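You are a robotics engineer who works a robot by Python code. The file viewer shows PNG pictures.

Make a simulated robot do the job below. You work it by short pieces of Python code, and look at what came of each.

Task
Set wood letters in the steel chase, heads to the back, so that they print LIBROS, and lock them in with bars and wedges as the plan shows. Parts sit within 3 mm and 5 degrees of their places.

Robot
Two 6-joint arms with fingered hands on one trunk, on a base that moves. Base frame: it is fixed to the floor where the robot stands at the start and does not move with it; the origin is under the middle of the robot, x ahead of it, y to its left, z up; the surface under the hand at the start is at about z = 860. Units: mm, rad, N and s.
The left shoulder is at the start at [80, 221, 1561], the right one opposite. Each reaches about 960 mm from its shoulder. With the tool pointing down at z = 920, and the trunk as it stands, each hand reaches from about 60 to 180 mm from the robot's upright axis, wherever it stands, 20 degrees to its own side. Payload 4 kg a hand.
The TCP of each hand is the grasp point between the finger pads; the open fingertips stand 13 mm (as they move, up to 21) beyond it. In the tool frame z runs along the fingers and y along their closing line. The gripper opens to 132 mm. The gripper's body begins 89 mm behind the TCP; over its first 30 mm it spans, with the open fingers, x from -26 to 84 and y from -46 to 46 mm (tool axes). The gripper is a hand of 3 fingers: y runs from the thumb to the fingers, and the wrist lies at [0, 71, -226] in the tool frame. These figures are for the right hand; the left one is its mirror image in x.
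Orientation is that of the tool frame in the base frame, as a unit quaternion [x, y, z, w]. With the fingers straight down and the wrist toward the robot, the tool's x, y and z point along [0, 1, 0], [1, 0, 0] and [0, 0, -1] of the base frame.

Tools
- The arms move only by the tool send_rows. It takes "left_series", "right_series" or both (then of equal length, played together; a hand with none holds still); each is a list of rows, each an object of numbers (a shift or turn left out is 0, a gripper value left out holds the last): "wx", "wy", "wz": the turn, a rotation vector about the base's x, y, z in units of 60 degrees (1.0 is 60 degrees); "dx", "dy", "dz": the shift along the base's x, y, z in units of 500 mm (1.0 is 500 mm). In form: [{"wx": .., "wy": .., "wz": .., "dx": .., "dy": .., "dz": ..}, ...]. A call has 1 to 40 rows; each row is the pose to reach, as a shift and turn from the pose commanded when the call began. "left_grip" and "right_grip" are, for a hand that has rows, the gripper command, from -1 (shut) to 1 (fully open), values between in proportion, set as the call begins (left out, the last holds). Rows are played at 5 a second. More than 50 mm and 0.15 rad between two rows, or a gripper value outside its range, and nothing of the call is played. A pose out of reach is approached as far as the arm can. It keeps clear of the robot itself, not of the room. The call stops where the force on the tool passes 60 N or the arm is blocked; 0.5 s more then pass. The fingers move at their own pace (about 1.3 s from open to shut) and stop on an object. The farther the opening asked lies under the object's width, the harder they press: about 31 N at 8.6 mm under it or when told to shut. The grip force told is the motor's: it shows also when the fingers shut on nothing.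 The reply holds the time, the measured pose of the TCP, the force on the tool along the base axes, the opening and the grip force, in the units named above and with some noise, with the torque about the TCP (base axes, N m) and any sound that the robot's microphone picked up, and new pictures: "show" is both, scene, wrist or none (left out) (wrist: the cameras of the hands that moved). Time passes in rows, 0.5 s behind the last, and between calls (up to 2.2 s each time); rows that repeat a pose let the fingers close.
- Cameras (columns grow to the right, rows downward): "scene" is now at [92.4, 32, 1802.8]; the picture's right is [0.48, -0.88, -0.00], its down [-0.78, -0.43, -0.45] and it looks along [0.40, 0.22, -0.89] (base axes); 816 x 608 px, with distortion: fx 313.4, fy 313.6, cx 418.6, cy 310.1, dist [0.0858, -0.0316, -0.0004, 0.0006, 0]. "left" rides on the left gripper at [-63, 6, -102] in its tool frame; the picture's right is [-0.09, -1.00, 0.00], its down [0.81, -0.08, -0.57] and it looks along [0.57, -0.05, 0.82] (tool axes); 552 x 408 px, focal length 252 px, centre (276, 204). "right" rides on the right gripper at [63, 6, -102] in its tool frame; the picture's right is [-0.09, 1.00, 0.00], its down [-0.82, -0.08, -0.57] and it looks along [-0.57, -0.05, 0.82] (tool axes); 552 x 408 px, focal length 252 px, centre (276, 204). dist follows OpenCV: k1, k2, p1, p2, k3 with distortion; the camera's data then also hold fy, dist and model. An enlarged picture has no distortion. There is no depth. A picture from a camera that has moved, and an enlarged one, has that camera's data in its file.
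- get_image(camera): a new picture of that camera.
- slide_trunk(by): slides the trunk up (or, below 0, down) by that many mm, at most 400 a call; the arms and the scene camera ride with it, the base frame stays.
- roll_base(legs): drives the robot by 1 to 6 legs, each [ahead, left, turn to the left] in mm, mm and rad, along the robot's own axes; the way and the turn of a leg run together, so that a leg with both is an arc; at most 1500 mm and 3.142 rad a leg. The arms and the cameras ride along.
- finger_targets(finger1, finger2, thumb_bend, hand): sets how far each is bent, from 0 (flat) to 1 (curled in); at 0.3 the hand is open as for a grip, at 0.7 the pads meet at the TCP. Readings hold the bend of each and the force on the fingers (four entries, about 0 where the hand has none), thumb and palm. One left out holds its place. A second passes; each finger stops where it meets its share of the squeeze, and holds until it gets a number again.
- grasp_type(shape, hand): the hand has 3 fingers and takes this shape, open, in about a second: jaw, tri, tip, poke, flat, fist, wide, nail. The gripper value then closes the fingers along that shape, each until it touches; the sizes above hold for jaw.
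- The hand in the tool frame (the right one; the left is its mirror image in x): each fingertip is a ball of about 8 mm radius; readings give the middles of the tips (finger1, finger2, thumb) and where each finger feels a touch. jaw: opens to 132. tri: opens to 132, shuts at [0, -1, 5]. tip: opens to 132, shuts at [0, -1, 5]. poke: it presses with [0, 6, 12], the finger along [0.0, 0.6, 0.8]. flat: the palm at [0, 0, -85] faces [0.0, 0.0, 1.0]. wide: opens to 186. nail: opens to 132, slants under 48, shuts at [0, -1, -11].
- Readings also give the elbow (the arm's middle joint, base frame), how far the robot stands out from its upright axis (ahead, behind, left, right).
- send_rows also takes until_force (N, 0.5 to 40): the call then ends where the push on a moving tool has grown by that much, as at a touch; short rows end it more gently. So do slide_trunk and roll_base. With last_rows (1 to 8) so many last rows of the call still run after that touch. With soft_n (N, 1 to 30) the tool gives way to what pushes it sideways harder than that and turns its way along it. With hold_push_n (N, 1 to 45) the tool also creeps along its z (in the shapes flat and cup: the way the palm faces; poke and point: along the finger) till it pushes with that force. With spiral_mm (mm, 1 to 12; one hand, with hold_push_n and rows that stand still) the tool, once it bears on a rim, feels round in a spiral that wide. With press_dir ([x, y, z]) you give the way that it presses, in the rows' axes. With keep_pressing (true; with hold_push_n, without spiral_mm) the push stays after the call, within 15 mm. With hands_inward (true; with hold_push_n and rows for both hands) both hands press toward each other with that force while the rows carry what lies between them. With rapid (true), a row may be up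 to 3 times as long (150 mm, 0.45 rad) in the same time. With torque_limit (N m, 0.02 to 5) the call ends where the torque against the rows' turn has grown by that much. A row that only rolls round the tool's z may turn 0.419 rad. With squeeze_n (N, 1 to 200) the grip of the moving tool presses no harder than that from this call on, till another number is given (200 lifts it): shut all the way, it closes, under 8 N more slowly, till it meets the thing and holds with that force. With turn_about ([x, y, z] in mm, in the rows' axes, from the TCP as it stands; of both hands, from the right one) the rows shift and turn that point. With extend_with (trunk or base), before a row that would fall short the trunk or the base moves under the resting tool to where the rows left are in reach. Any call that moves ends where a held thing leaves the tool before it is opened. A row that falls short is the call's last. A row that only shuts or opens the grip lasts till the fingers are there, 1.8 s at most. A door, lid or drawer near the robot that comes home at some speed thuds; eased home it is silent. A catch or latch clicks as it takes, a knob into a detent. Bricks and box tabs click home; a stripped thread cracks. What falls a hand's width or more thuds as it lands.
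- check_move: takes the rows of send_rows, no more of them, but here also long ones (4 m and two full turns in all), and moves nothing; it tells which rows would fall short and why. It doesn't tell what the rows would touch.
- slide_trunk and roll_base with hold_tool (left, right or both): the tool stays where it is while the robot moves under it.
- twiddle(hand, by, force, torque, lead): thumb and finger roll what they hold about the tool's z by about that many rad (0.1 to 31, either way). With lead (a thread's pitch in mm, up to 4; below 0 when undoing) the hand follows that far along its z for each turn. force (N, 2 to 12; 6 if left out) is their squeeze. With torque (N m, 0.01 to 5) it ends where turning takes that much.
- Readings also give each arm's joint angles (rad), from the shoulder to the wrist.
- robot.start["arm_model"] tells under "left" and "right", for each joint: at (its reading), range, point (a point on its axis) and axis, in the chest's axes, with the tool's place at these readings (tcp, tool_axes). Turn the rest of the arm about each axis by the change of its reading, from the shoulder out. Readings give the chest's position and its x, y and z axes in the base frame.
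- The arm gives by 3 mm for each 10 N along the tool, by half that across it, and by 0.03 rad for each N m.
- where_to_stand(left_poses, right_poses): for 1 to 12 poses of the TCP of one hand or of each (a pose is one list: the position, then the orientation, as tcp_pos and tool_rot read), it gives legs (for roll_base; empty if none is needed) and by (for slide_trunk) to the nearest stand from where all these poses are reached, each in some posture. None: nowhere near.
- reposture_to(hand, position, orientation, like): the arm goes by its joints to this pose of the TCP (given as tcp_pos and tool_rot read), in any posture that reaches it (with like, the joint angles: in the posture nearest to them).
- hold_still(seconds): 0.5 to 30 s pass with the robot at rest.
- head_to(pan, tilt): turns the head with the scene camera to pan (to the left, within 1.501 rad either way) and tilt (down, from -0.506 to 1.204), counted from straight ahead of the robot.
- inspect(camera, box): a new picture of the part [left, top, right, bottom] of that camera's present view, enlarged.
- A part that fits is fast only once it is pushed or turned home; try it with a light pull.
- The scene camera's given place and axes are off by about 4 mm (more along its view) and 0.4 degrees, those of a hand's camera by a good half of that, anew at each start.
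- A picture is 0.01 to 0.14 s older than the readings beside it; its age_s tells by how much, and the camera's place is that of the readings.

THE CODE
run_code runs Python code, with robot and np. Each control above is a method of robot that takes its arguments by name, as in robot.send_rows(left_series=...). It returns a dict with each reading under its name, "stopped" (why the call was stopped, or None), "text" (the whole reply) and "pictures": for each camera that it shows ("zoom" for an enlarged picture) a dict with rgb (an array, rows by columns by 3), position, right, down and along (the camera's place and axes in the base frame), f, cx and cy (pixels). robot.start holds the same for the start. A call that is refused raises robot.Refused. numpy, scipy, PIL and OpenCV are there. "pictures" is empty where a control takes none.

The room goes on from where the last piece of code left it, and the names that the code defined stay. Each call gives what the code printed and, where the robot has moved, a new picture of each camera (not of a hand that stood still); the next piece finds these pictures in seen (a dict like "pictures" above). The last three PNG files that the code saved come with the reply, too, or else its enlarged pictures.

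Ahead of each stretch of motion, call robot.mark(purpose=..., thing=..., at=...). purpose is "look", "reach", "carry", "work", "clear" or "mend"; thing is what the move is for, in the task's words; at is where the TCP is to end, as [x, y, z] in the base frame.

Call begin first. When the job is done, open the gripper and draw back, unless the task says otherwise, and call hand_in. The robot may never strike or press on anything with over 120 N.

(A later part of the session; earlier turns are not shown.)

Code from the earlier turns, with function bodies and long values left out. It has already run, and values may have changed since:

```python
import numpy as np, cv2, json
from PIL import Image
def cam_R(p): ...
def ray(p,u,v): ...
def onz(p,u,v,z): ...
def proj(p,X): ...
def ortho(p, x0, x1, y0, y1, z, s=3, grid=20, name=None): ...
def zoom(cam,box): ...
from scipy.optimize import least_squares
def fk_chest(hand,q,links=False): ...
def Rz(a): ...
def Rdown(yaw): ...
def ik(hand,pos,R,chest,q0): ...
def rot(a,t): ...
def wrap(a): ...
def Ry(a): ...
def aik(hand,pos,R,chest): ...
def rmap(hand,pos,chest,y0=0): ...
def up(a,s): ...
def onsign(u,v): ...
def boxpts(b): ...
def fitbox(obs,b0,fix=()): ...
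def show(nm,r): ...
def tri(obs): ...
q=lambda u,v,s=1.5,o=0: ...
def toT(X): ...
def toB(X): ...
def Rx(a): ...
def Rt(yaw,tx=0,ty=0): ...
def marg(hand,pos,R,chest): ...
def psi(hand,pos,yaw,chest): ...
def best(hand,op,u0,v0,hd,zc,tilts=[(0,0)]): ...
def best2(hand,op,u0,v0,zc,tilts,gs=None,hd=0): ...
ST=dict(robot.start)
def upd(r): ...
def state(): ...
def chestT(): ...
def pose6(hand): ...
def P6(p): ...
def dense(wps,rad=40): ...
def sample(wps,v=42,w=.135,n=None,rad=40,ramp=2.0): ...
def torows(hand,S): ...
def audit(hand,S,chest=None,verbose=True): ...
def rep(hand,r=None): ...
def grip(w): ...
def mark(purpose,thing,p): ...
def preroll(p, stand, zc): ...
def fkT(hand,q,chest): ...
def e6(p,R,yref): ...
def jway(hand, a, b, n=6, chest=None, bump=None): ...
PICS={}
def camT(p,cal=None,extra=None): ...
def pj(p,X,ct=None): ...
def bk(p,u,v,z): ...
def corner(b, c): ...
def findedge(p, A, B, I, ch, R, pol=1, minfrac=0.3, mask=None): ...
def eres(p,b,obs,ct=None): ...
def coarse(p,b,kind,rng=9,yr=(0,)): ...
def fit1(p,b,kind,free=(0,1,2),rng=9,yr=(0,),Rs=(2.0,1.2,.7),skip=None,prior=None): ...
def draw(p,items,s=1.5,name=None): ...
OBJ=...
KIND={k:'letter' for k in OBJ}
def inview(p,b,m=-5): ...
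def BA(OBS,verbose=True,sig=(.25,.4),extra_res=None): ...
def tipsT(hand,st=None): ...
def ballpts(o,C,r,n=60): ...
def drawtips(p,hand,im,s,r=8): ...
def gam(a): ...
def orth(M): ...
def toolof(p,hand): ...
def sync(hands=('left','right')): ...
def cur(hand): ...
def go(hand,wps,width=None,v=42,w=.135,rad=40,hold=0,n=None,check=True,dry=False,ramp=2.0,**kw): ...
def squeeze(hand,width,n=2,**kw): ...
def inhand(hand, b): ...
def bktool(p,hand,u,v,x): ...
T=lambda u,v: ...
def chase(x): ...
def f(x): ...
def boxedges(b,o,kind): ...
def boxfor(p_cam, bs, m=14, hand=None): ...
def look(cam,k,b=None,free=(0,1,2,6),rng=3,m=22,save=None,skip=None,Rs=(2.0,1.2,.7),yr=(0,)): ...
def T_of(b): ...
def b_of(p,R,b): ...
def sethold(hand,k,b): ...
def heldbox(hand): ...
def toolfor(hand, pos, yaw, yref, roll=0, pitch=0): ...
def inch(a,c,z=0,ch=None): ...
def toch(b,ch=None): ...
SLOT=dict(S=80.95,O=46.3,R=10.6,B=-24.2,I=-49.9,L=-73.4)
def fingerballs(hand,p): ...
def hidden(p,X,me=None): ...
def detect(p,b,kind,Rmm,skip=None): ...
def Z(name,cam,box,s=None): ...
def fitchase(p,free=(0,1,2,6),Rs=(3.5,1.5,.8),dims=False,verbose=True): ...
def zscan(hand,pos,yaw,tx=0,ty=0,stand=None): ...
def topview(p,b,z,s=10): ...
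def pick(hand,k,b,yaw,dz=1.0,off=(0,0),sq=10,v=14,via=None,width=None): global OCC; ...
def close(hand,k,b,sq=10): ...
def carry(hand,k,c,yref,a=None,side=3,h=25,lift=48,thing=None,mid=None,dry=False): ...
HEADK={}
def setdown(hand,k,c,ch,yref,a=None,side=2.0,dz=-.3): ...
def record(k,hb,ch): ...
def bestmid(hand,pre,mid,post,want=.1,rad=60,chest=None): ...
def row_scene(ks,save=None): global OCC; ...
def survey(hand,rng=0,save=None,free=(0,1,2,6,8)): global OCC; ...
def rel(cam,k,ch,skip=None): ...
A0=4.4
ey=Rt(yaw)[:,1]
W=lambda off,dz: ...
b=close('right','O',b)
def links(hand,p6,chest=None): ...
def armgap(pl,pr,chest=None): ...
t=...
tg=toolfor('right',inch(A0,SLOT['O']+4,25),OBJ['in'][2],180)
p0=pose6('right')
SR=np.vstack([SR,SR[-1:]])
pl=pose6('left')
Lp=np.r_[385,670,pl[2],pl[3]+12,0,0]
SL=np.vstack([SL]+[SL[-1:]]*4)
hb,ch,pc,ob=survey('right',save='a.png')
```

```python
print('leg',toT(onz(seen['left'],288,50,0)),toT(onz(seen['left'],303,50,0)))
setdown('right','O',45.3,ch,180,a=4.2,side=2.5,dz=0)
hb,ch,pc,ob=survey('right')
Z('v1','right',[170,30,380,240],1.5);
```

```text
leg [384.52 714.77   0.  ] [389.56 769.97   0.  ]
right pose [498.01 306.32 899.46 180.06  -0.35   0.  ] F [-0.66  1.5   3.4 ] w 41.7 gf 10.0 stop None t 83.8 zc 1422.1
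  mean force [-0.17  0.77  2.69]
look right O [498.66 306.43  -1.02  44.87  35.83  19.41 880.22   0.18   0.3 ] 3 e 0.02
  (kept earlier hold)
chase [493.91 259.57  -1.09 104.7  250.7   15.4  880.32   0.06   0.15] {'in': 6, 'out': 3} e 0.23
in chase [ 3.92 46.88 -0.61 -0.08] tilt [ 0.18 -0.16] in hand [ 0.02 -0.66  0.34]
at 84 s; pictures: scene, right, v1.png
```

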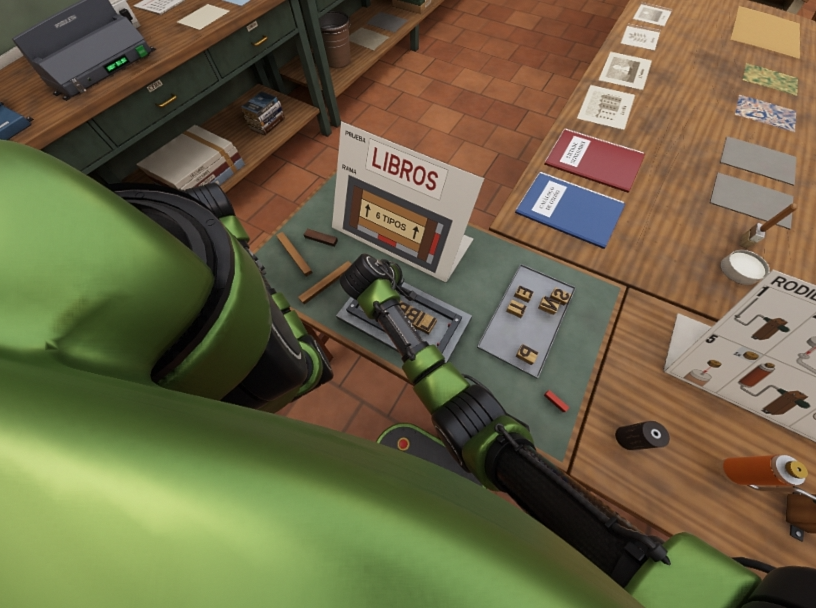

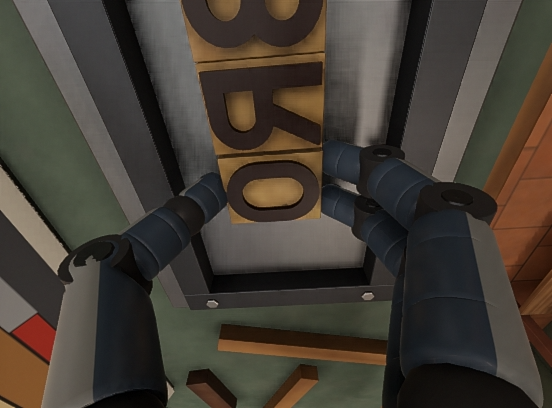

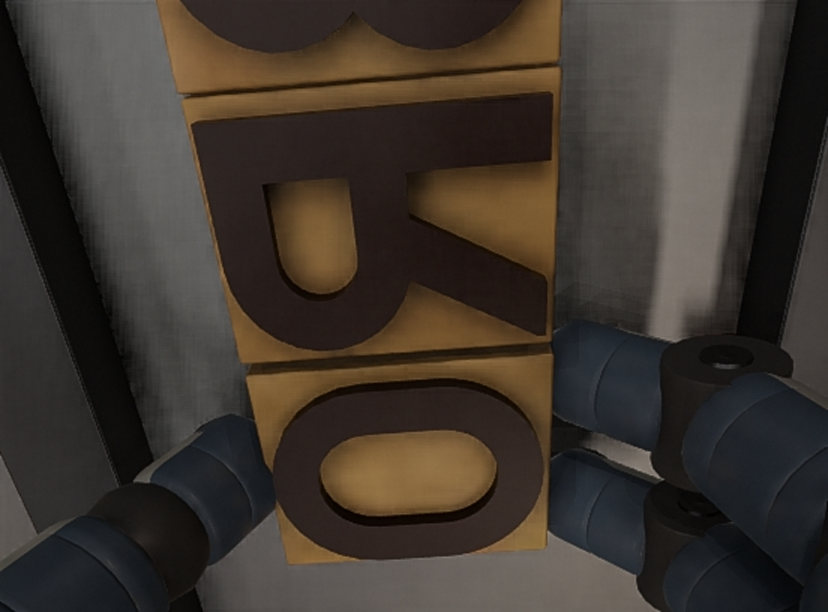

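```python
record('O',hb,ch)
mark('clear','letter O',pose6('right')+[0,0,35,0,0,0])
squeeze('right',51,n=1)
b=OBJ['S'];tg=np.array([b[0],b[1],918,b[2],0,0]);p0=pose6('right')
mark('reach','letter S',(b[0],b[1],885))
go('right',[p0+[0,0,38,0,0,0],tg+[0,0,10,0,0,0],tg],rad=28,ramp=3,hold=1)
OCC=[OBJ[k] for k in 'TEN']
b,obs,e,p=look('right','S',m=50,save='a.png');print(inhand('right',b))
DS=np.array([105.08,251.89,15.66])
_row=row_scene
def row_scene(ks,save=None):
    keep=OBJ['in'][3:6].copy();OBJ['in'][3:6]=DS
    try: return _row(ks,save)
    finally: OBJ['in'][3:6]=keep
out=row_scene(['O','R','B','I','L']);
```

```text
right pose [496.78 306.12 897.56 180.01  -0.36   0.  ] F [-0.02  0.32 -0.3 ] w 50.9 gf 0.0 stop None t 85.0 zc 1422.0
  tips [[11.8, 33.2, 4.9], [-12.1, 32.5, 5.5], [0.7, -34.3, 3.8]] forces [0.0, 0.1, 0.1, 0.1, 0.0, 0.1]
right pose [760.13 -98.09 919.08  85.98   0.04   0.29] F [-0.53 -0.07 -1.  ] w 50.5 gf 0.1 stop None t 88.9 zc 1421.7
look right S [761.92 -97.92  85.59  44.87  31.88  19.41 864.62] 7 e 0.31
(array([-1.94,  0.32, 35.05]), array([-0.01,  1.  , -0.  ]), array([ 0.01, -0.  , -1.  ]))
chase [492.19 260.88  -1.19 105.08 251.89  15.66 879.     0.     0.  ] {'in': 6, 'out': 4} e 0.20
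  O [ 4.37 45.6   0.15] 5 e 0.38
  R [4.46 9.33 0.11] 5 e 0.44
  B [  4.7  -24.7   -0.13] 3 e 0.40
  I [  4.15 -49.8    0.  ] 3 e 0.26
  L [  5.03 -73.19  -0.16] 6 e 0.35
at 89 s; pictures: scene, right, a.png
```

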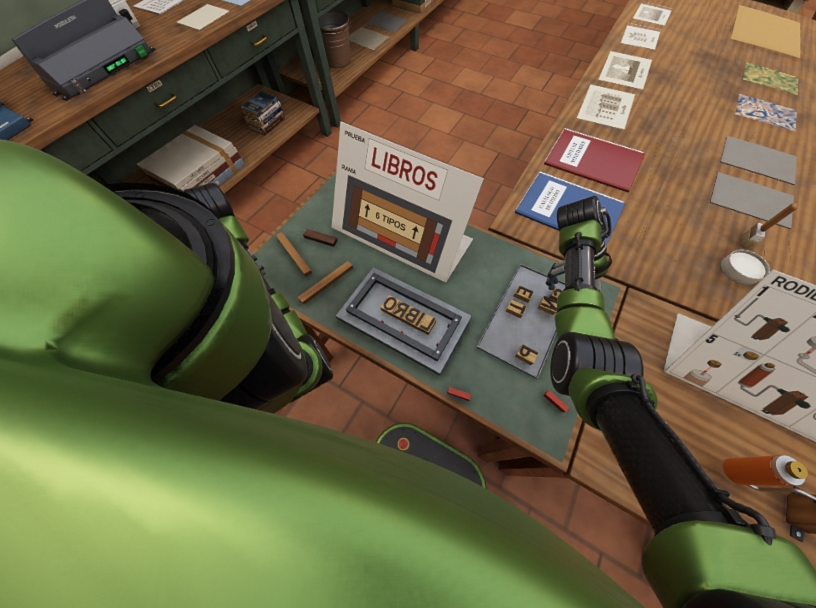

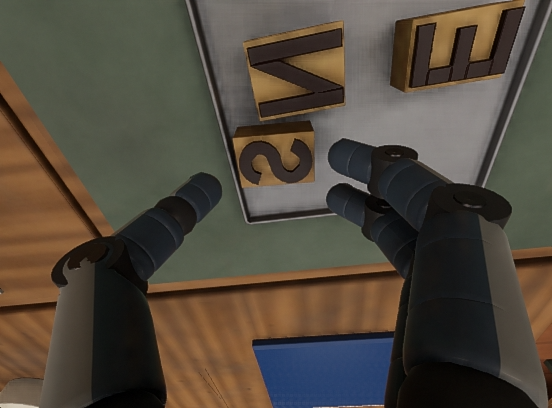

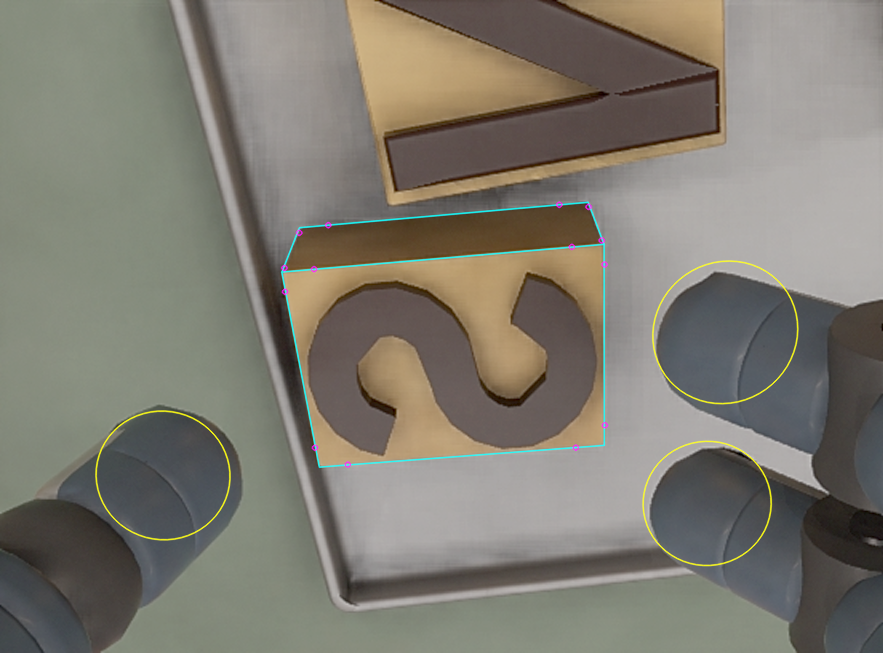

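```python
t=topview(p,b,b[6]+b[5]+3.5,12);g=t.astype(float);m=((g[...,0]-g[...,2])<25)&(g.mean(2)<g.mean()*.9)
from scipy.ndimage import label,shift as ndshift
lb,n=label(m);k=np.bincount(lb[150:470,120:390].ravel())[1:].argmax()+1;m=lb==k
ys,xs=np.nonzero(m);cy,cx=(ys.min()+ys.max())/2,(xs.min()+xs.max())/2
m2=ndshift(m[::-1,::-1].astype(float),(2*cy-(m.shape[0]-1),2*cx-(m.shape[1]-1)),order=0)>.5
print('overlap',(m&m2).sum()/(m|m2).sum())
Image.fromarray(np.hstack([t,np.dstack([m*255,m2*255,m2*255]).astype(np.uint8)])).save('b.png')
for k,v in dict(O=(4.3,45.9),R=(4.4,9.6)).items(): OBJ[k][:2]=inch(*v)[:2]
OCC=[OBJ[k] for k in 'TEN']
b,ih=pick('right','S',b,b[2],dz=1.2,off=(.7,-.4))
if abs(ih[0][0])<2.3 and abs(ih[0][1])<2.5 and -2.5<ih[0][2]<2.0: b=close('right','S',b)
```

```text
overlap 0.9344579886808881
right pose [764.17 -97.36 883.28  85.54  -0.08   0.1 ] F [ 0.02  0.51 -0.5 ] w 50.5 gf 0.1 stop None t 90.3 zc 1421.7
  finger forces [0.0, 0.0, 0.0, 0.0, 0.0, 0.0] 
look right S [761.96 -98.37  85.7   44.87  31.88  19.41 863.42] 7 e 0.40
  before closing (array([ 2.12, -1.18,  0.46]), array([0., 1., 0.]), array([ 0.,  0., -1.]))
right pose [764.31 -98.42 882.61  85.6   -0.14  -0.03] F [-0.29 -0.75  0.  ] w 41.4 gf 10.4 stop None t 91.5 zc 1421.7
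  tips [[11.7, 27.8, 4.8], [-11.6, 28.4, 5.6], [0.0, -29.8, 3.5]] forces [4.1, 4.0, 0.0, 0.0, 9.4, 0.1]
  touch [[12.5, 22.0, 4.9], [-12.2, 21.7, 5.0], [0.6, -24.1, 5.4]]
look right S [762.03 -98.93  85.71  44.87  31.88  19.41 863.43  -0.06   0.37] 7 e 0.28
  held (array([ 2.26, -0.56, -0.23]), array([0.  , 1.  , 0.01]), array([ 0.  ,  0.01, -1.  ]))
at 91 s; pictures: scene, right, b.png, a.png
```

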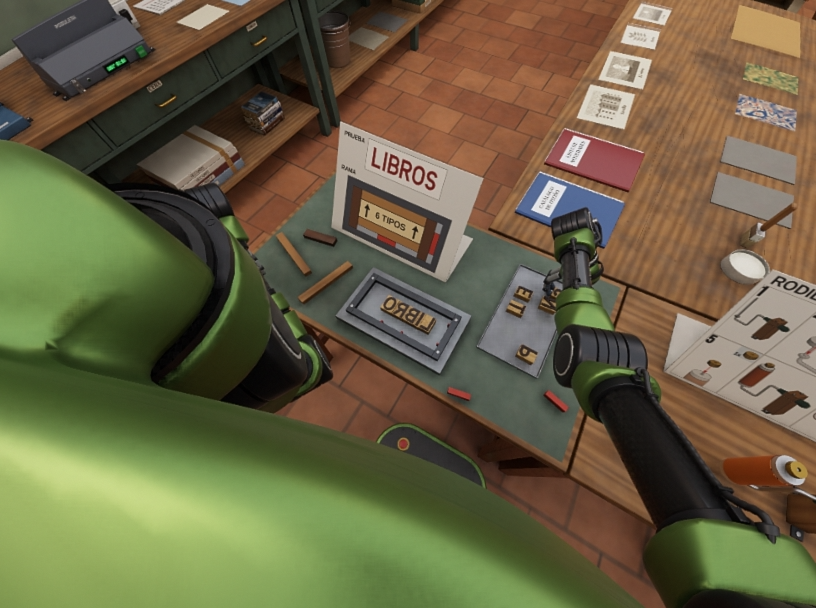

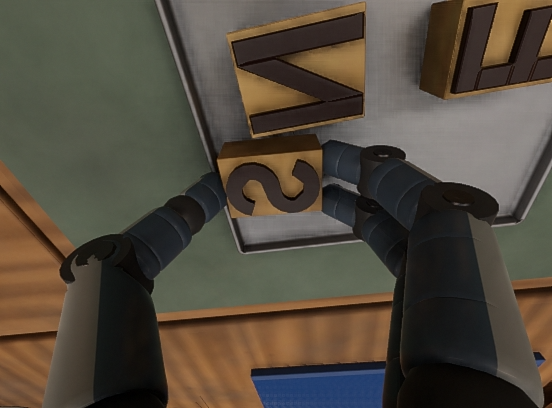

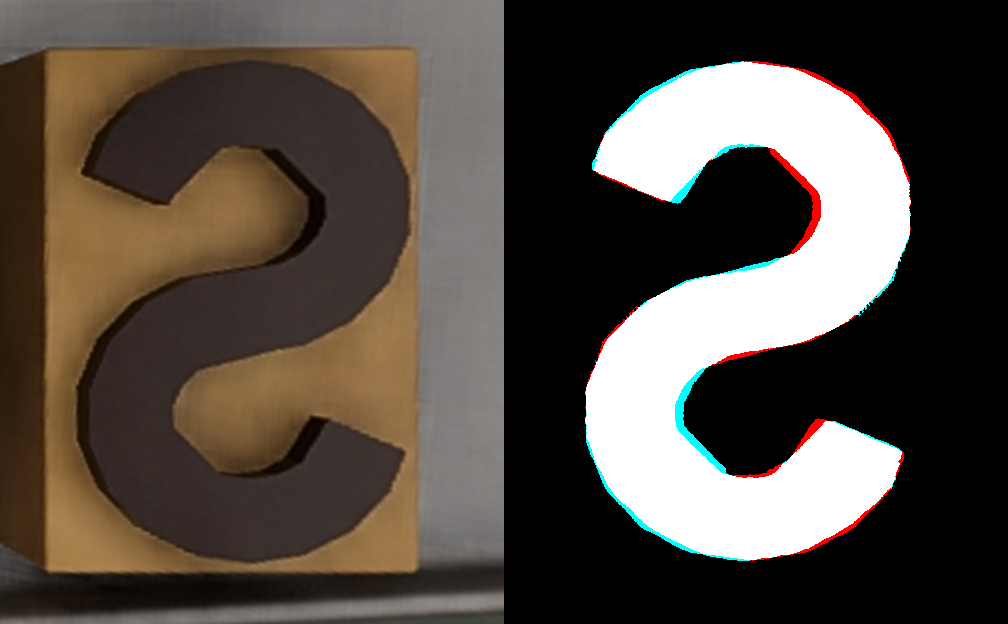

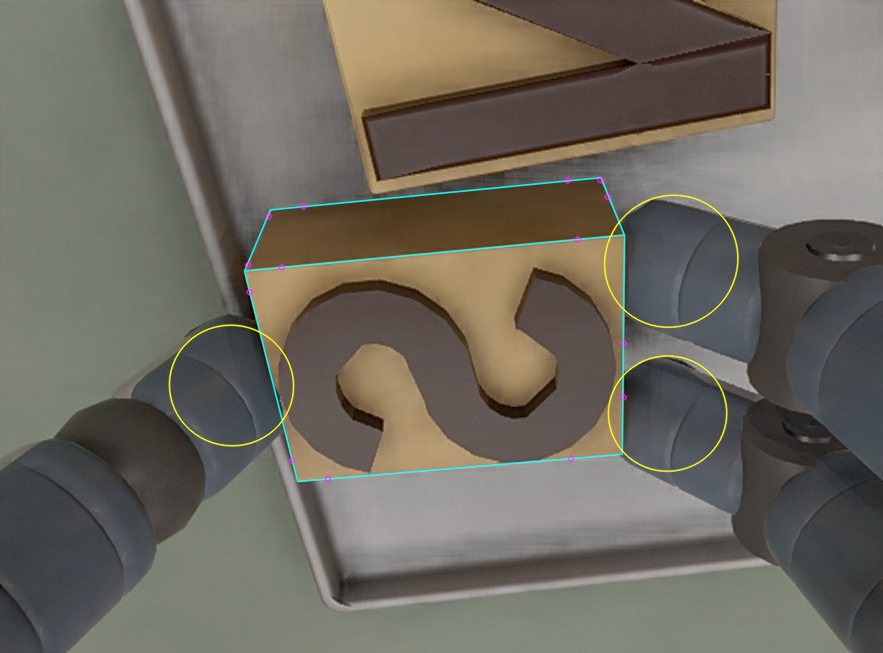

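```python
HEADK['S']=180;SLOT['S']=79.5
carry('right','S',SLOT['S'],180,side=4.5)
hb,ch,pc,ob=survey('right',save='a.png');bn=rel('right','O',ch);
```

```text
right pose [497.8  348.35 926.23 178.37  -0.43   0.3 ] F [-0.02 -0.51  0.  ] w 40.8 gf 10.1 stop None t 95.5 zc 1422.3
look right S [498.15 346.17 178.4   44.87  31.88  19.41 906.94   0.26   0.46] 7 e 0.58
chase [492.81 260.99  -1.3  104.7  250.7   15.4  880.97   0.06   0.03] {'in': 5, 'out': 3} e 0.14
in chase [ 3.4  85.28 25.97 -0.3 ] tilt [0.26 0.46] in hand [ 2.09 -0.25 -0.11]
look right O [497.95 306.62  -1.14  44.87  35.83  19.41 880.97] 3 e 0.22
   O [ 4.1  45.74  0.    0.16]
at 95 s; pictures: scene, right, a.png
```

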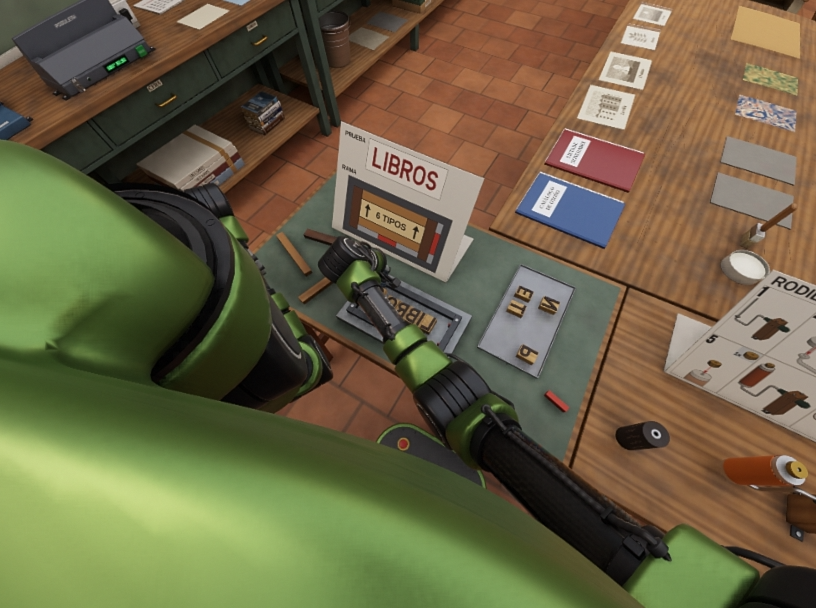

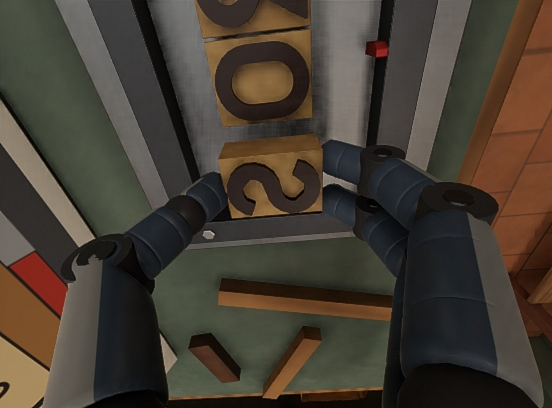

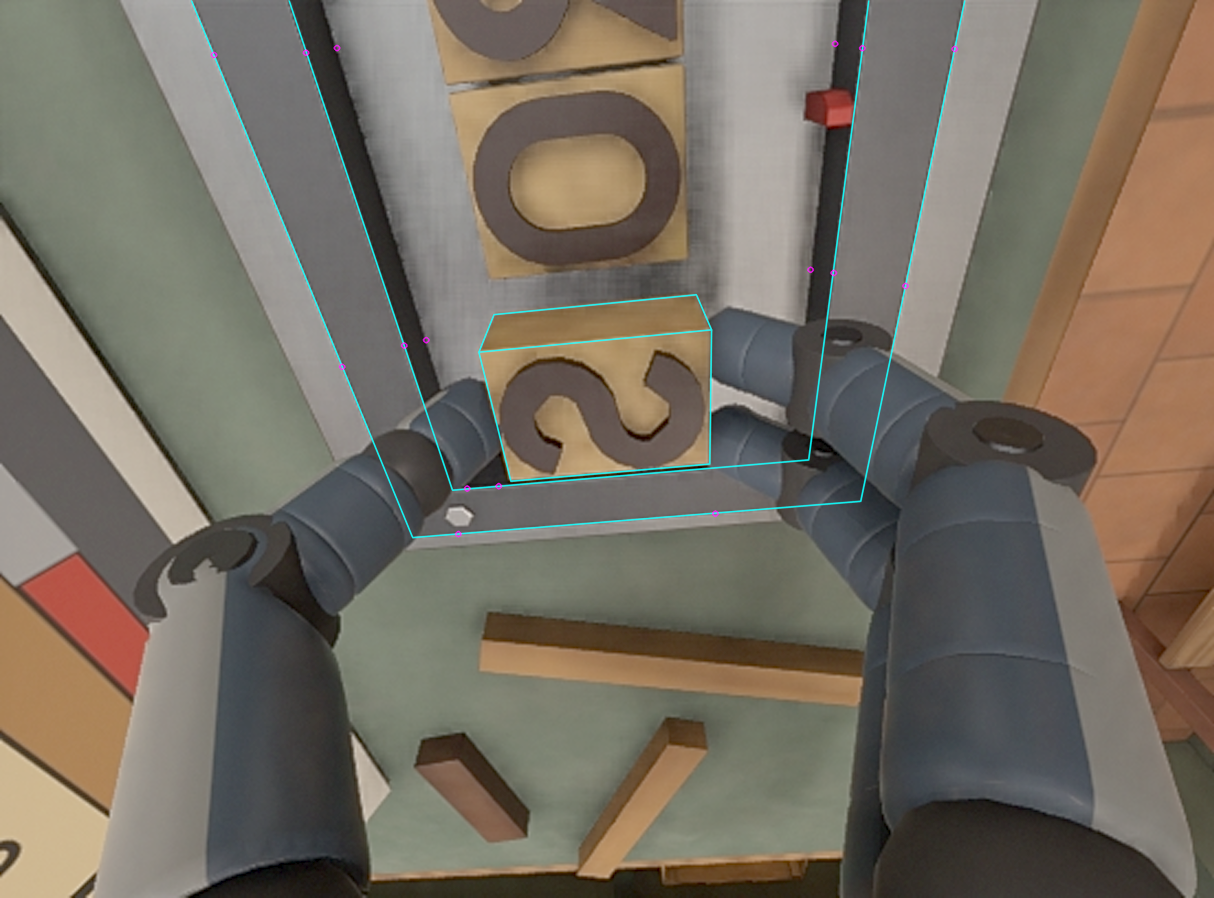

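```python
setdown('right','S',78.9,ch,180,a=4.2,side=2.0,dz=.1)
hb,ch,pc,ob=survey('right')
Z('v1','right',[170,30,380,240],1.5);
```

```text
right pose [498.31 341.   899.72 178.93  -0.8   -0.17] F [-0.02 -0.51  0.  ] w 40.8 gf 10.0 stop None t 97.1 zc 1422.3
  mean force [0.23 0.78 0.04]
look right S [498.47 338.94 179.02  44.87  31.88  19.41 880.51  -0.21  -0.19] 3 e 0.02
  (kept earlier hold)
chase [493.41 260.15  -1.13 104.7  250.7   15.4  880.28   0.13   0.1 ] {'in': 6, 'out': 3} e 0.19
in chase [ 3.59 78.91  0.13  0.08] tilt [-0.21  0.09] in hand [ 2.09 -0.25 -0.11]
at 97 s; pictures: scene, right, v1.png
```

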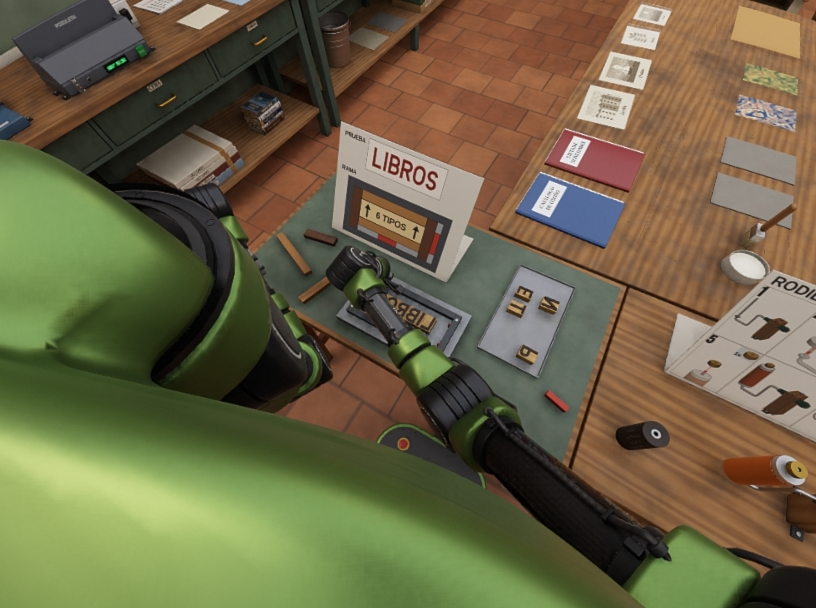

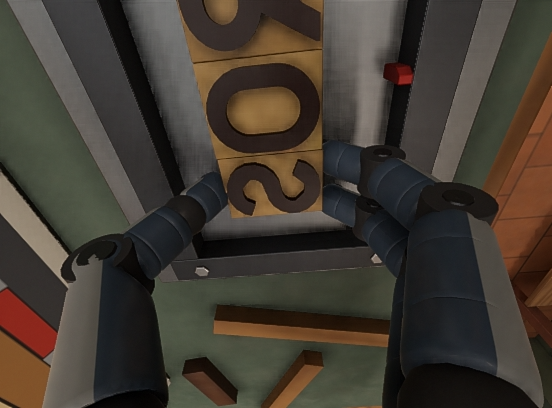

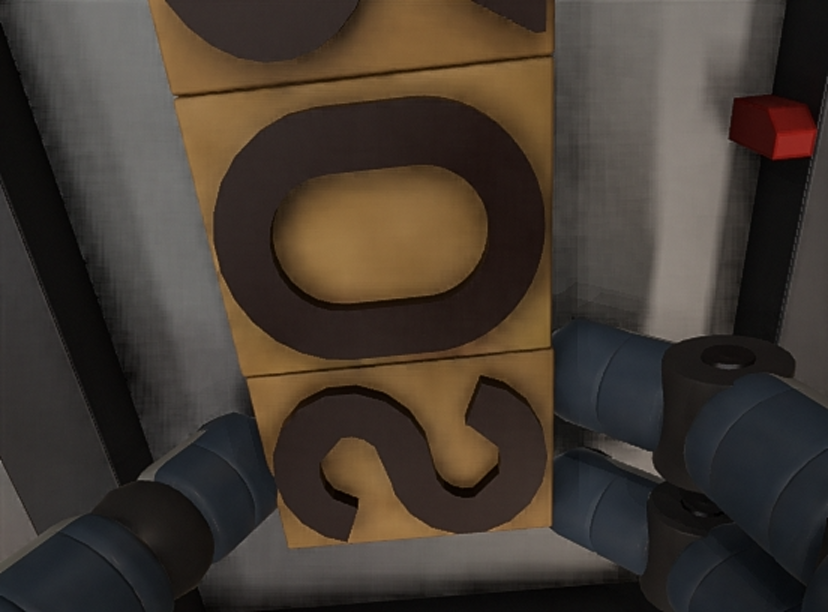

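```python
record('S',hb,ch)
OCC=[]
KIND.update(w1='wedge',w2='wedge')
p=PICS['u6']
for k,uvs in dict(w1=[(80,240),(206,283),(198,311),(70,267)],w2=[(649,254),(758,350),(740,373),(630,277)]).items():
    c=np.array([bk(p,*uv,879.5) for uv in uvs]);d=c[0]+c[3]-c[1]-c[2];OBJ[k]=np.array([*c.mean(0)[:2],np.degrees(np.arctan2(d[1],d[0])),np.linalg.norm(d)/2,np.linalg.norm(c[0]-c[3]),20,859.5]);print(OBJ[k])
WOBS=[]
for n,k in [('za','w1'),('zb','w2'),('u6','w1'),('u6','w2'),('s6','w1'),('s6','w2'),('zd','w2'),('u5','w2')]:
    PICS[n].setdefault('tips',[[12,28,5],[-12,28,5],[0,-29,4]] if n!='zd' else [[12,74,5],[-12,74,5],[0,-75,4]])
    b2,obs,e=fit1(PICS[n],OBJ[k],'wedge',free=(0,1,2,3,4),rng=4,Rs=(2,1,.6));print(n,k,b2,len(obs),round(e,2));WOBS.append((n,k,obs))
def f(x):
    B={'w1':np.r_[x[0:3],x[6:8],x[8]-859.5,859.5],'w2':np.r_[x[3:6],x[6:8],x[8]-859.5,859.5]}
    return np.concatenate([eres(PICS[n],B[k],o)*(1 if PICS[n]['cam']=='scene' else 1) for n,k,o in WOBS])
s=least_squares(f,np.r_[OBJ['w1'][:3],OBJ['w2'][:3],55,14,879.5]);print(s.x,np.sqrt(np.mean(s.fun**2)))
x=s.x;OBJ['w1']=np.r_[x[0:3],x[6:8],x[8]-859.5,859.5];OBJ['w2']=np.r_[x[3:6],x[6:8],x[8]-859.5,859.5]
# cross-section from the end face seen at the start
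p=PICS['zd'];b=OBJ['w2'];c,R=T_of(b)
for uv in [(322,200),(440,195),(337,152),(453,147),(373,99),(453,98)]:
    o,Rc=camT(p);u_,v_=q(*uv);d=Rc.T@np.array([(u_-p['cx'])/p['f'],(v_-p['cy'])/p['f'],1]);oo=R.T@(o-c);dd=R.T@d;print(uv,(oo+dd*(b[3]/2-oo[0])/dd[0])[1:])
print(' '*24,' '.join('%5d'%z for z in range(1400,1590,20)))
print('w1 at A                 ',zscan('right',(*OBJ['w1'][:2],881),OBJ['w1'][2]+90))
for SB in [(90,300),(70,320)]:
  print(SB)
  for nm,h,pos,yaw in [('d1 place','left',inch(0,112,30),-181.2),('l1 pick','left',(518,668,877),-23.9),('l1 pick+40','left',(518,668,917),-23.9),('back 0','left',inch(41,8,35),-1.2),('back 180','left',inch(41,8,35),-181.2),('l2 pick','left',(483,519,877),-106.8),('l2 pick b','left',(483,519,877),73.2),('front','left',inch(-30,8,35),-181.2),('d2 pick','left',(609,634,877),-80.8),('d2 place','left',inch(0,-97,30),-181.2),('w1 place','right',inch(-45,8,30),178.8),('w2 pick','right',(*OBJ['w2'][:2],881),OBJ['w2'][2]-270),('w2 place','right',inch(0,-118,30),-91.2)]:
    print('%-24s'%nm,zscan(h,pos,yaw,stand=SB))
```

```text
[373.6   34.09  99.52  56.01  12.45  20.   859.5 ]
[ 471.35 -177.99   72.56   55.13   13.88   20.    859.5 ]
za w1 [372.97  34.38  99.62  56.05  13.48  20.   859.5 ] 4 0.18
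zb w2 [ 471.43 -178.06   72.62   55.13   13.4    20.    859.5 ] 3 0.21
u6 w1 [373.29  34.26  99.58  56.01  13.51  20.   859.5 ] 3 0.09
u6 w2 [ 471.94 -178.     72.61   55.73   13.49   20.    859.5 ] 4 0.07
s6 w1 [372.8   34.27  99.62  56.13  13.54  20.   859.5 ] 4 0.07
s6 w2 [ 471.42 -177.99   72.57   55.75   13.49   20.    859.5 ] 4 0.09
zd w2 [ 470.22 -178.93   72.7    56.01   13.47   20.    859.5 ] 4 0.49
u5 w2 [ 468.26 -178.25   72.42   55.13   14.06   20.    859.5 ] 3 0.06
[ 372.51   34.33   99.62  470.97 -177.7    72.58   55.79   13.49  881.21] 0.7375699817942039
(322, 200) [ 6.08 21.92]
(440, 195) [-7.25 21.63]
(337, 152) [ 6.37 12.13]
(453, 147) [-7.15 11.82]
(373, 99) [4.34 0.7 ]
(453, 98) [-5.42  1.03]
                          1400  1420  1440  1460  1480  1500  1520  1540  1560  1580
w1 at A                   0.39  0.44  0.49  0.54  0.60  0.66  0.72  0.79  0.83  0.78
(90, 300)
d1 place                  0.31  0.33  0.35  0.37  0.39  0.42  0.44  0.46  0.49  0.52
l1 pick                  -0.34 -0.29 -0.24 -0.20 -0.14 -0.09 -0.04  0.02  0.07  0.13
l1 pick+40               -0.43 -0.38 -0.34 -0.29 -0.24 -0.20 -0.14 -0.09 -0.04  0.02
back 0                   -0.46 -0.41 -0.36 -0.31 -0.26 -0.21 -0.15 -0.09 -0.03  0.04
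back 180                  0.47  0.50  0.52  0.55  0.57  0.60  0.63  0.66  0.69  0.72
l2 pick                   0.22  0.27  0.31  0.36  0.40  0.45  0.49  0.54  0.58  0.63
l2 pick b                -0.13 -0.09 -0.04  0.00  0.05  0.09  0.14  0.19  0.24  0.28
front                     0.48  0.52  0.56  0.61  0.67  0.72  0.75  0.78  0.82  0.84
d2 pick                   0.18  0.22  0.27  0.31  0.35  0.40  0.45  0.50  0.55  0.60
d2 place                  0.51  0.55  0.60  0.65  0.70  0.75  0.80  0.84  0.90  0.86
w1 place                  0.36  0.40  0.45  0.50  0.56  0.61  0.67  0.73  0.78  0.79
w2 pick                   0.32  0.34  0.36  0.38  0.40  0.43  0.45  0.48  0.51  0.54
w2 place                  0.11  0.15  0.20  0.24  0.29  0.33  0.38  0.42  0.46  0.51
(70, 320)
d1 place                  0.33  0.35  0.37  0.39  0.42  0.44  0.46  0.49  0.51  0.54
l1 pick                  -0.36 -0.31 -0.26 -0.21 -0.16 -0.11 -0.05  0.00  0.06  0.13
l1 pick+40               -0.45 -0.40 -0.36 -0.31 -0.26 -0.21 -0.16 -0.11 -0.05  0.00
back 0                   -0.42 -0.37 -0.32 -0.27 -0.21 -0.16 -0.10 -0.04  0.03  0.11
back 180                  0.48  0.51  0.53  0.56  0.58  0.61  0.64  0.67  0.70  0.74
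l2 pick                   0.19  0.24  0.28  0.33  0.37  0.42  0.46  0.50  0.55  0.60
l2 pick b                -0.09 -0.05 -0.00  0.04  0.09  0.13  0.18  0.23  0.28  0.32
front                     0.51  0.56  0.62  0.66  0.69  0.72  0.75  0.78  0.81  0.84
d2 pick                   0.17  0.21  0.25  0.29  0.34  0.39  0.43  0.49  0.54  0.60
d2 place                  0.53  0.58  0.63  0.67  0.72  0.77  0.82  0.87  0.88  0.83
w1 place                  0.36  0.41  0.46  0.51  0.56  0.59  0.62  0.65  0.68  0.71
w2 pick                   0.32  0.34  0.36  0.38  0.40  0.43  0.45  0.48  0.51  0.54
w2 place                  0.07  0.12  0.16  0.21  0.25  0.29  0.34  0.38  0.43  0.47
at 97 s; pictures: none, as the robot has not moved
```

```python
mark('clear','letter S',pose6('right')+[0,0,35,0,0,0])
squeeze('right',51,n=1)
b=OBJ['w1'];tg=np.array([b[0],b[1],918,b[2]+90,0,0]);p0=pose6('right')
mark('reach','red wedge',(b[0],b[1],883))
go('right',[p0+[0,0,40,0,0,0],tg+[0,0,14,0,0,0],tg],rad=26,ramp=3,hold=1,width=50.9) if False else None
S1=sample([p0,p0+[0,0,40,0,0,0],tg+[0,0,14,0,0,0],tg],rad=26,ramp=3)
print(audit('right',S1,verbose=False)[0].min(),robot.check_move(right_series=torows('right',S1))['text'].split('\n')[0])
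go('right',[p0+[0,0,40,0,0,0],tg+[0,0,14,0,0,0],tg],rad=26,ramp=3,hold=1)
OCC=[];b,obs,e,p=look('right','w1',m=50,save='a.png');print(inhand('right',b))
for k,v in dict(O=(4.3,44.7),R=(4.4,9.5),S=(3.8,78.7)).items(): OBJ[k][:2]=inch(*v)[:2]
out=row_scene(list('SORBIL'),'b.png');
```

```text
right pose [498.36 340.8  899.73 178.93  -0.8   -0.18] F [-0.12 -0.49  0.1 ] w 49.7 gf 0.0 stop None t 98.2 zc 1422.3
  tips [[12.1, 33.6, 4.9], [-12.0, 32.9, 5.9], [0.1, -34.0, 4.1]] forces [0.1, 0.0, 0.0, 0.1, 0.0, 0.0]
0.33485732274108404 every row is in reach
right pose [372.79  35.03 918.14 189.39  -0.36  -0.16] F [ 0.7   0.34 -0.5 ] w 50.2 gf 0.1 stop None t 101.1 zc 1422.2
look right w1 [374.23  35.15  99.6   55.79  13.49  21.71 859.24] 4 e 0.40
(array([ 0.22, -1.67, 37.19]), array([-1.,  0.,  0.]), array([-0.  ,  0.01, -1.  ]))
chase [492.36 260.76  -1.18 105.08 251.89  15.66 879.     0.     0.  ] {'in': 6, 'out': 4} e 0.21
  S [ 3.99 78.39  0.1 ] 5 e 0.37
  O [ 4.32 44.7   0.06] 3 e 0.34
  R [4.38 9.5  0.07] 3 e 0.39
  B [  4.59 -24.7   -0.14] 3 e 0.41
  I [  4.05 -49.8   -0.03] 3 e 0.25
  L [  4.9  -73.2   -0.16] 6 e 0.34
at 101 s; pictures: scene, right, a.png, b.png
```

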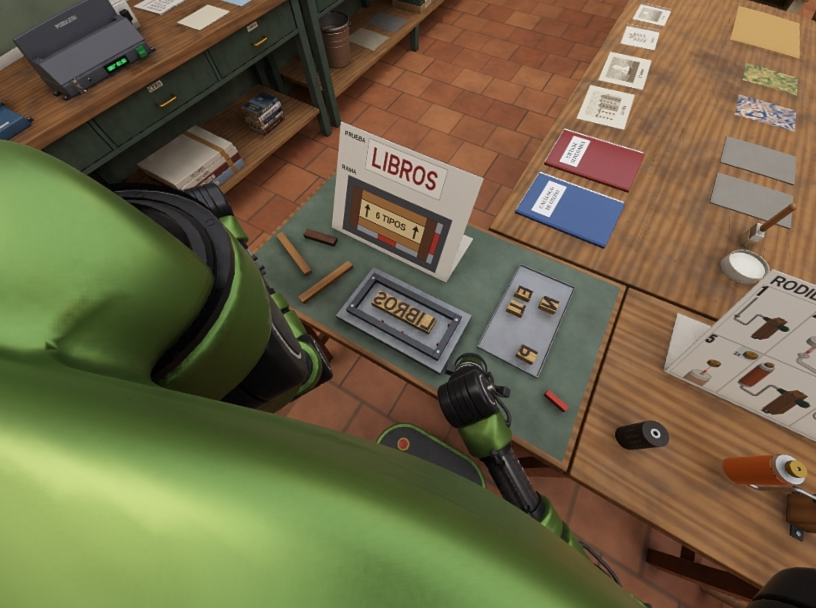

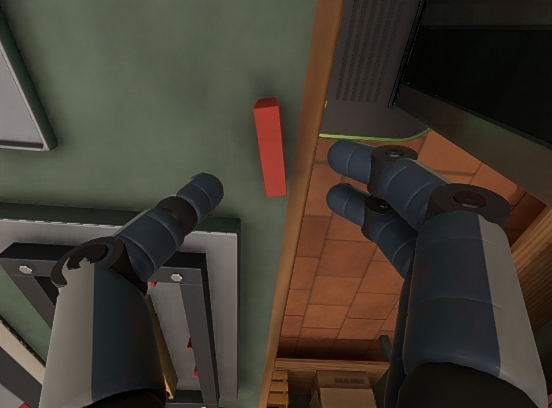

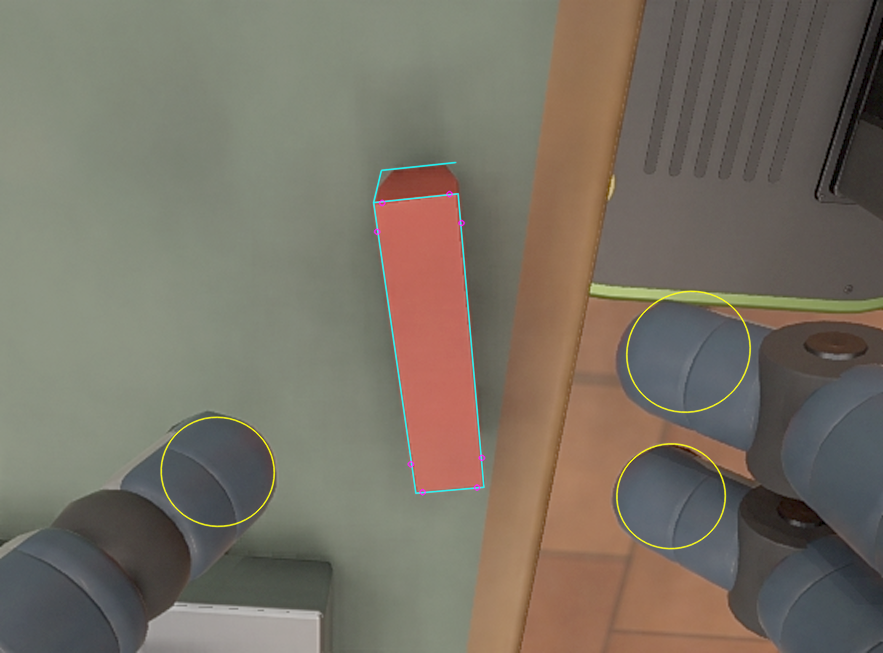

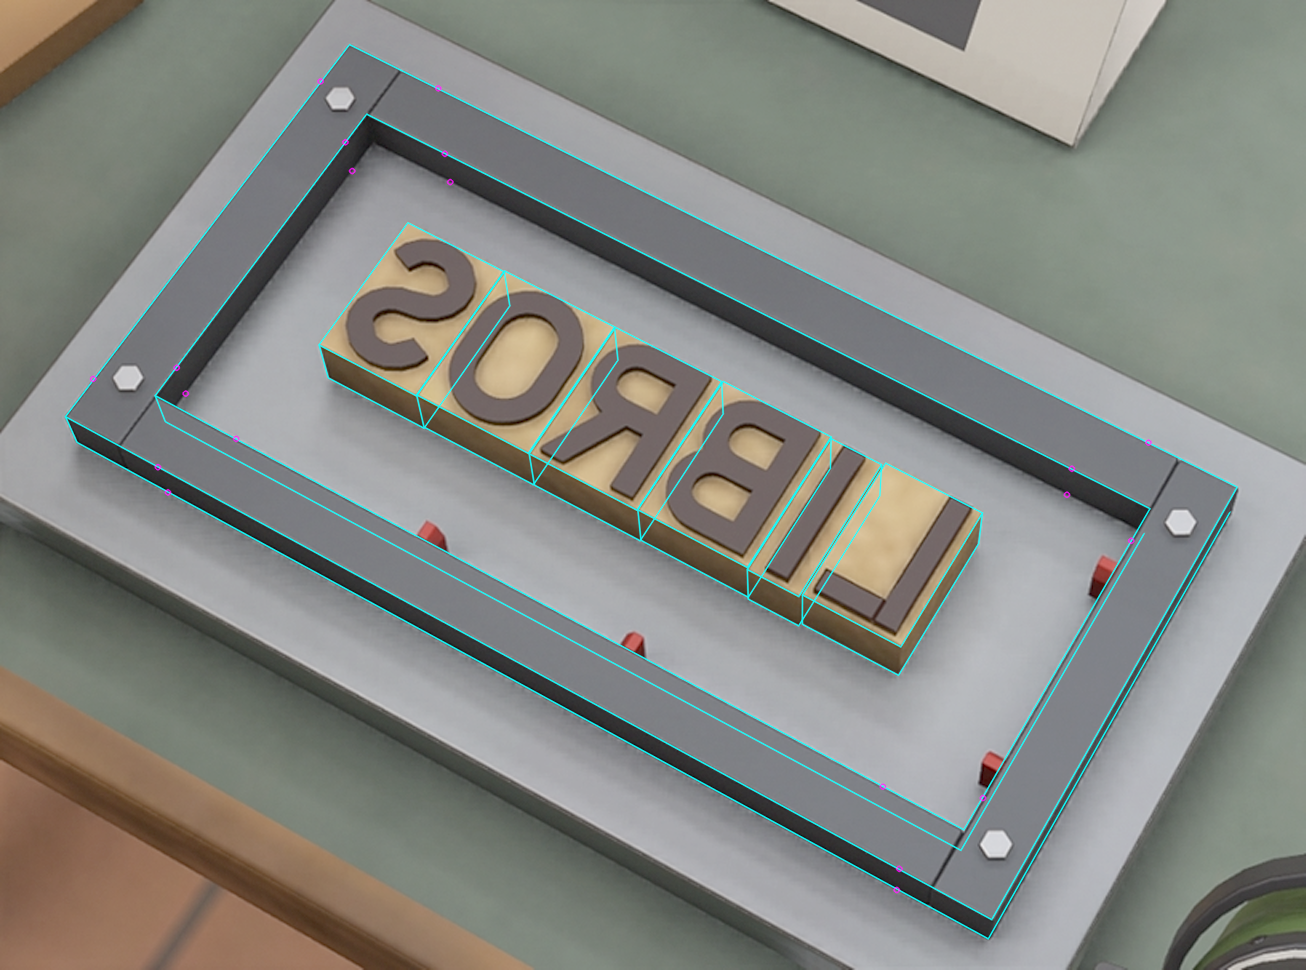

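```python
for k,v in out.items(): OBJ[k][:2]=inch(*v[:2])[:2]
OCC=[]
b,ih=pick('right','w1',b,b[2]+90,dz=1.2,off=(0,-.5),width=22)
print(ST['right_fingertips'])
if abs(ih[0][0])<3 and abs(ih[0][1]+.5)<1.5 and -1<ih[0][2]<2.0: b=close('right','w1',b,sq=12)
```

```text
right pose [373.64  35.88 882.98 189.74   0.13   0.39] F [0.1  0.39 0.2 ] w 21.6 gf 0.0 stop None t 102.6 zc 1422.2
  finger forces [0.0, 0.0, 0.0, 0.0, 0.1, 0.1] 
look right w1 [373.85  35.25  99.47  55.79  13.49  21.71 859.17] 4 e 0.32
  before closing (array([ 0.65, -0.09,  2.11]), array([-1.  , -0.  , -0.01]), array([ 0.01, -0.  , -1.  ]))
[[12.5, 19.0, 4.8], [-12.7, 19.0, 4.6], [-0.5, -19.2, 4.4]]
at 103 s; pictures: scene, right, 398_zoom.png
```

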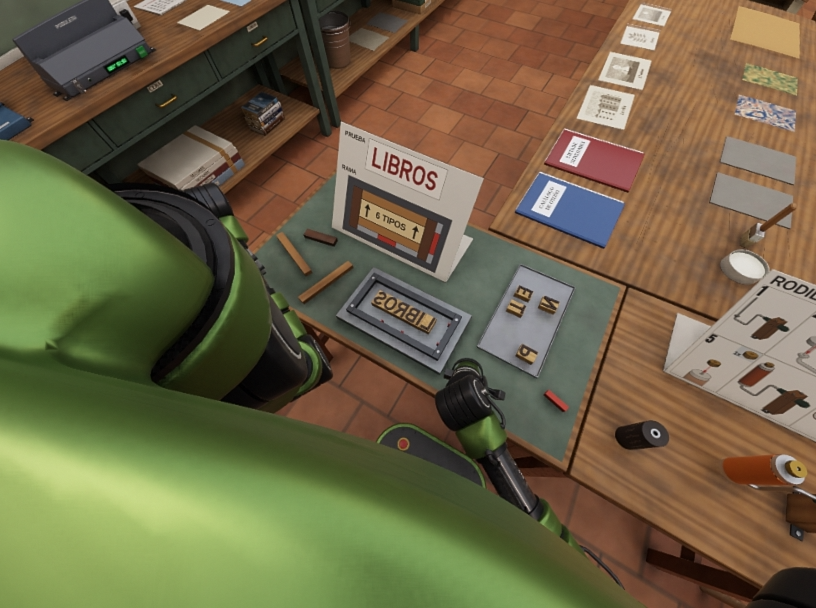

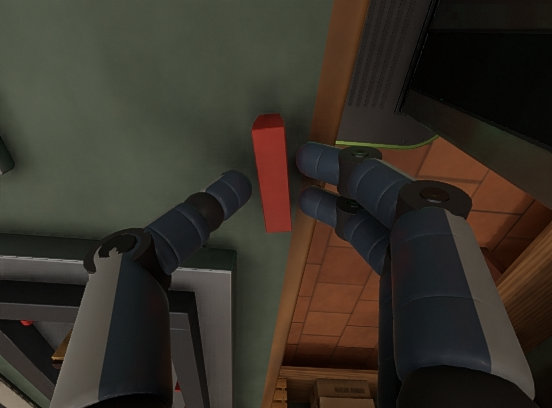

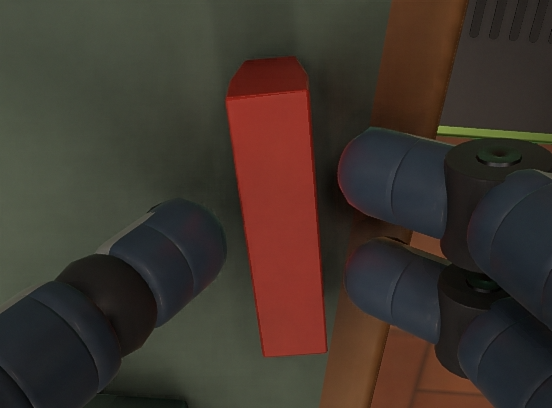

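```python
go('right',[pose6('right')-[0,0,1.4,0,0,0]],n=1)
b[6]=cur('right')[0][2]-.7-b[5]
b=close('right','w1',b,sq=12)
```

```text
right pose [372.97  34.22 880.99 189.85   0.05   0.38] F [-0.12 -0.49 -0.4 ] w 22.6 gf 0.0 stop None t 103.4 zc 1422.1
right pose [372.94  34.21 880.68 189.86   0.04   0.38] F [ 0.53 -0.75 -1.  ] w 10.8 gf 12.2 stop None t 104.7 zc 1422.1
  tips [[11.8, 11.8, 4.8], [-11.6, 11.9, 5.3], [0.1, -12.6, 2.6]] forces [5.5, 5.7, 0.1, 0.0, 11.3, 0.0]
  touch [[12.3, 6.5, 4.3], [-11.0, 6.8, 4.7], [-0.1, -7.5, 4.8]]
look right w1 [374.18  33.47  99.59  55.79  13.49  21.71 860.24  -2.56   0.81] 4 e 0.23
  held (array([ 0.63, -0.13, -1.23]), array([-1.  , -0.  ,  0.01]), array([-0.01,  0.04, -1.  ]))
at 105 s; pictures: scene, right, a.png
```

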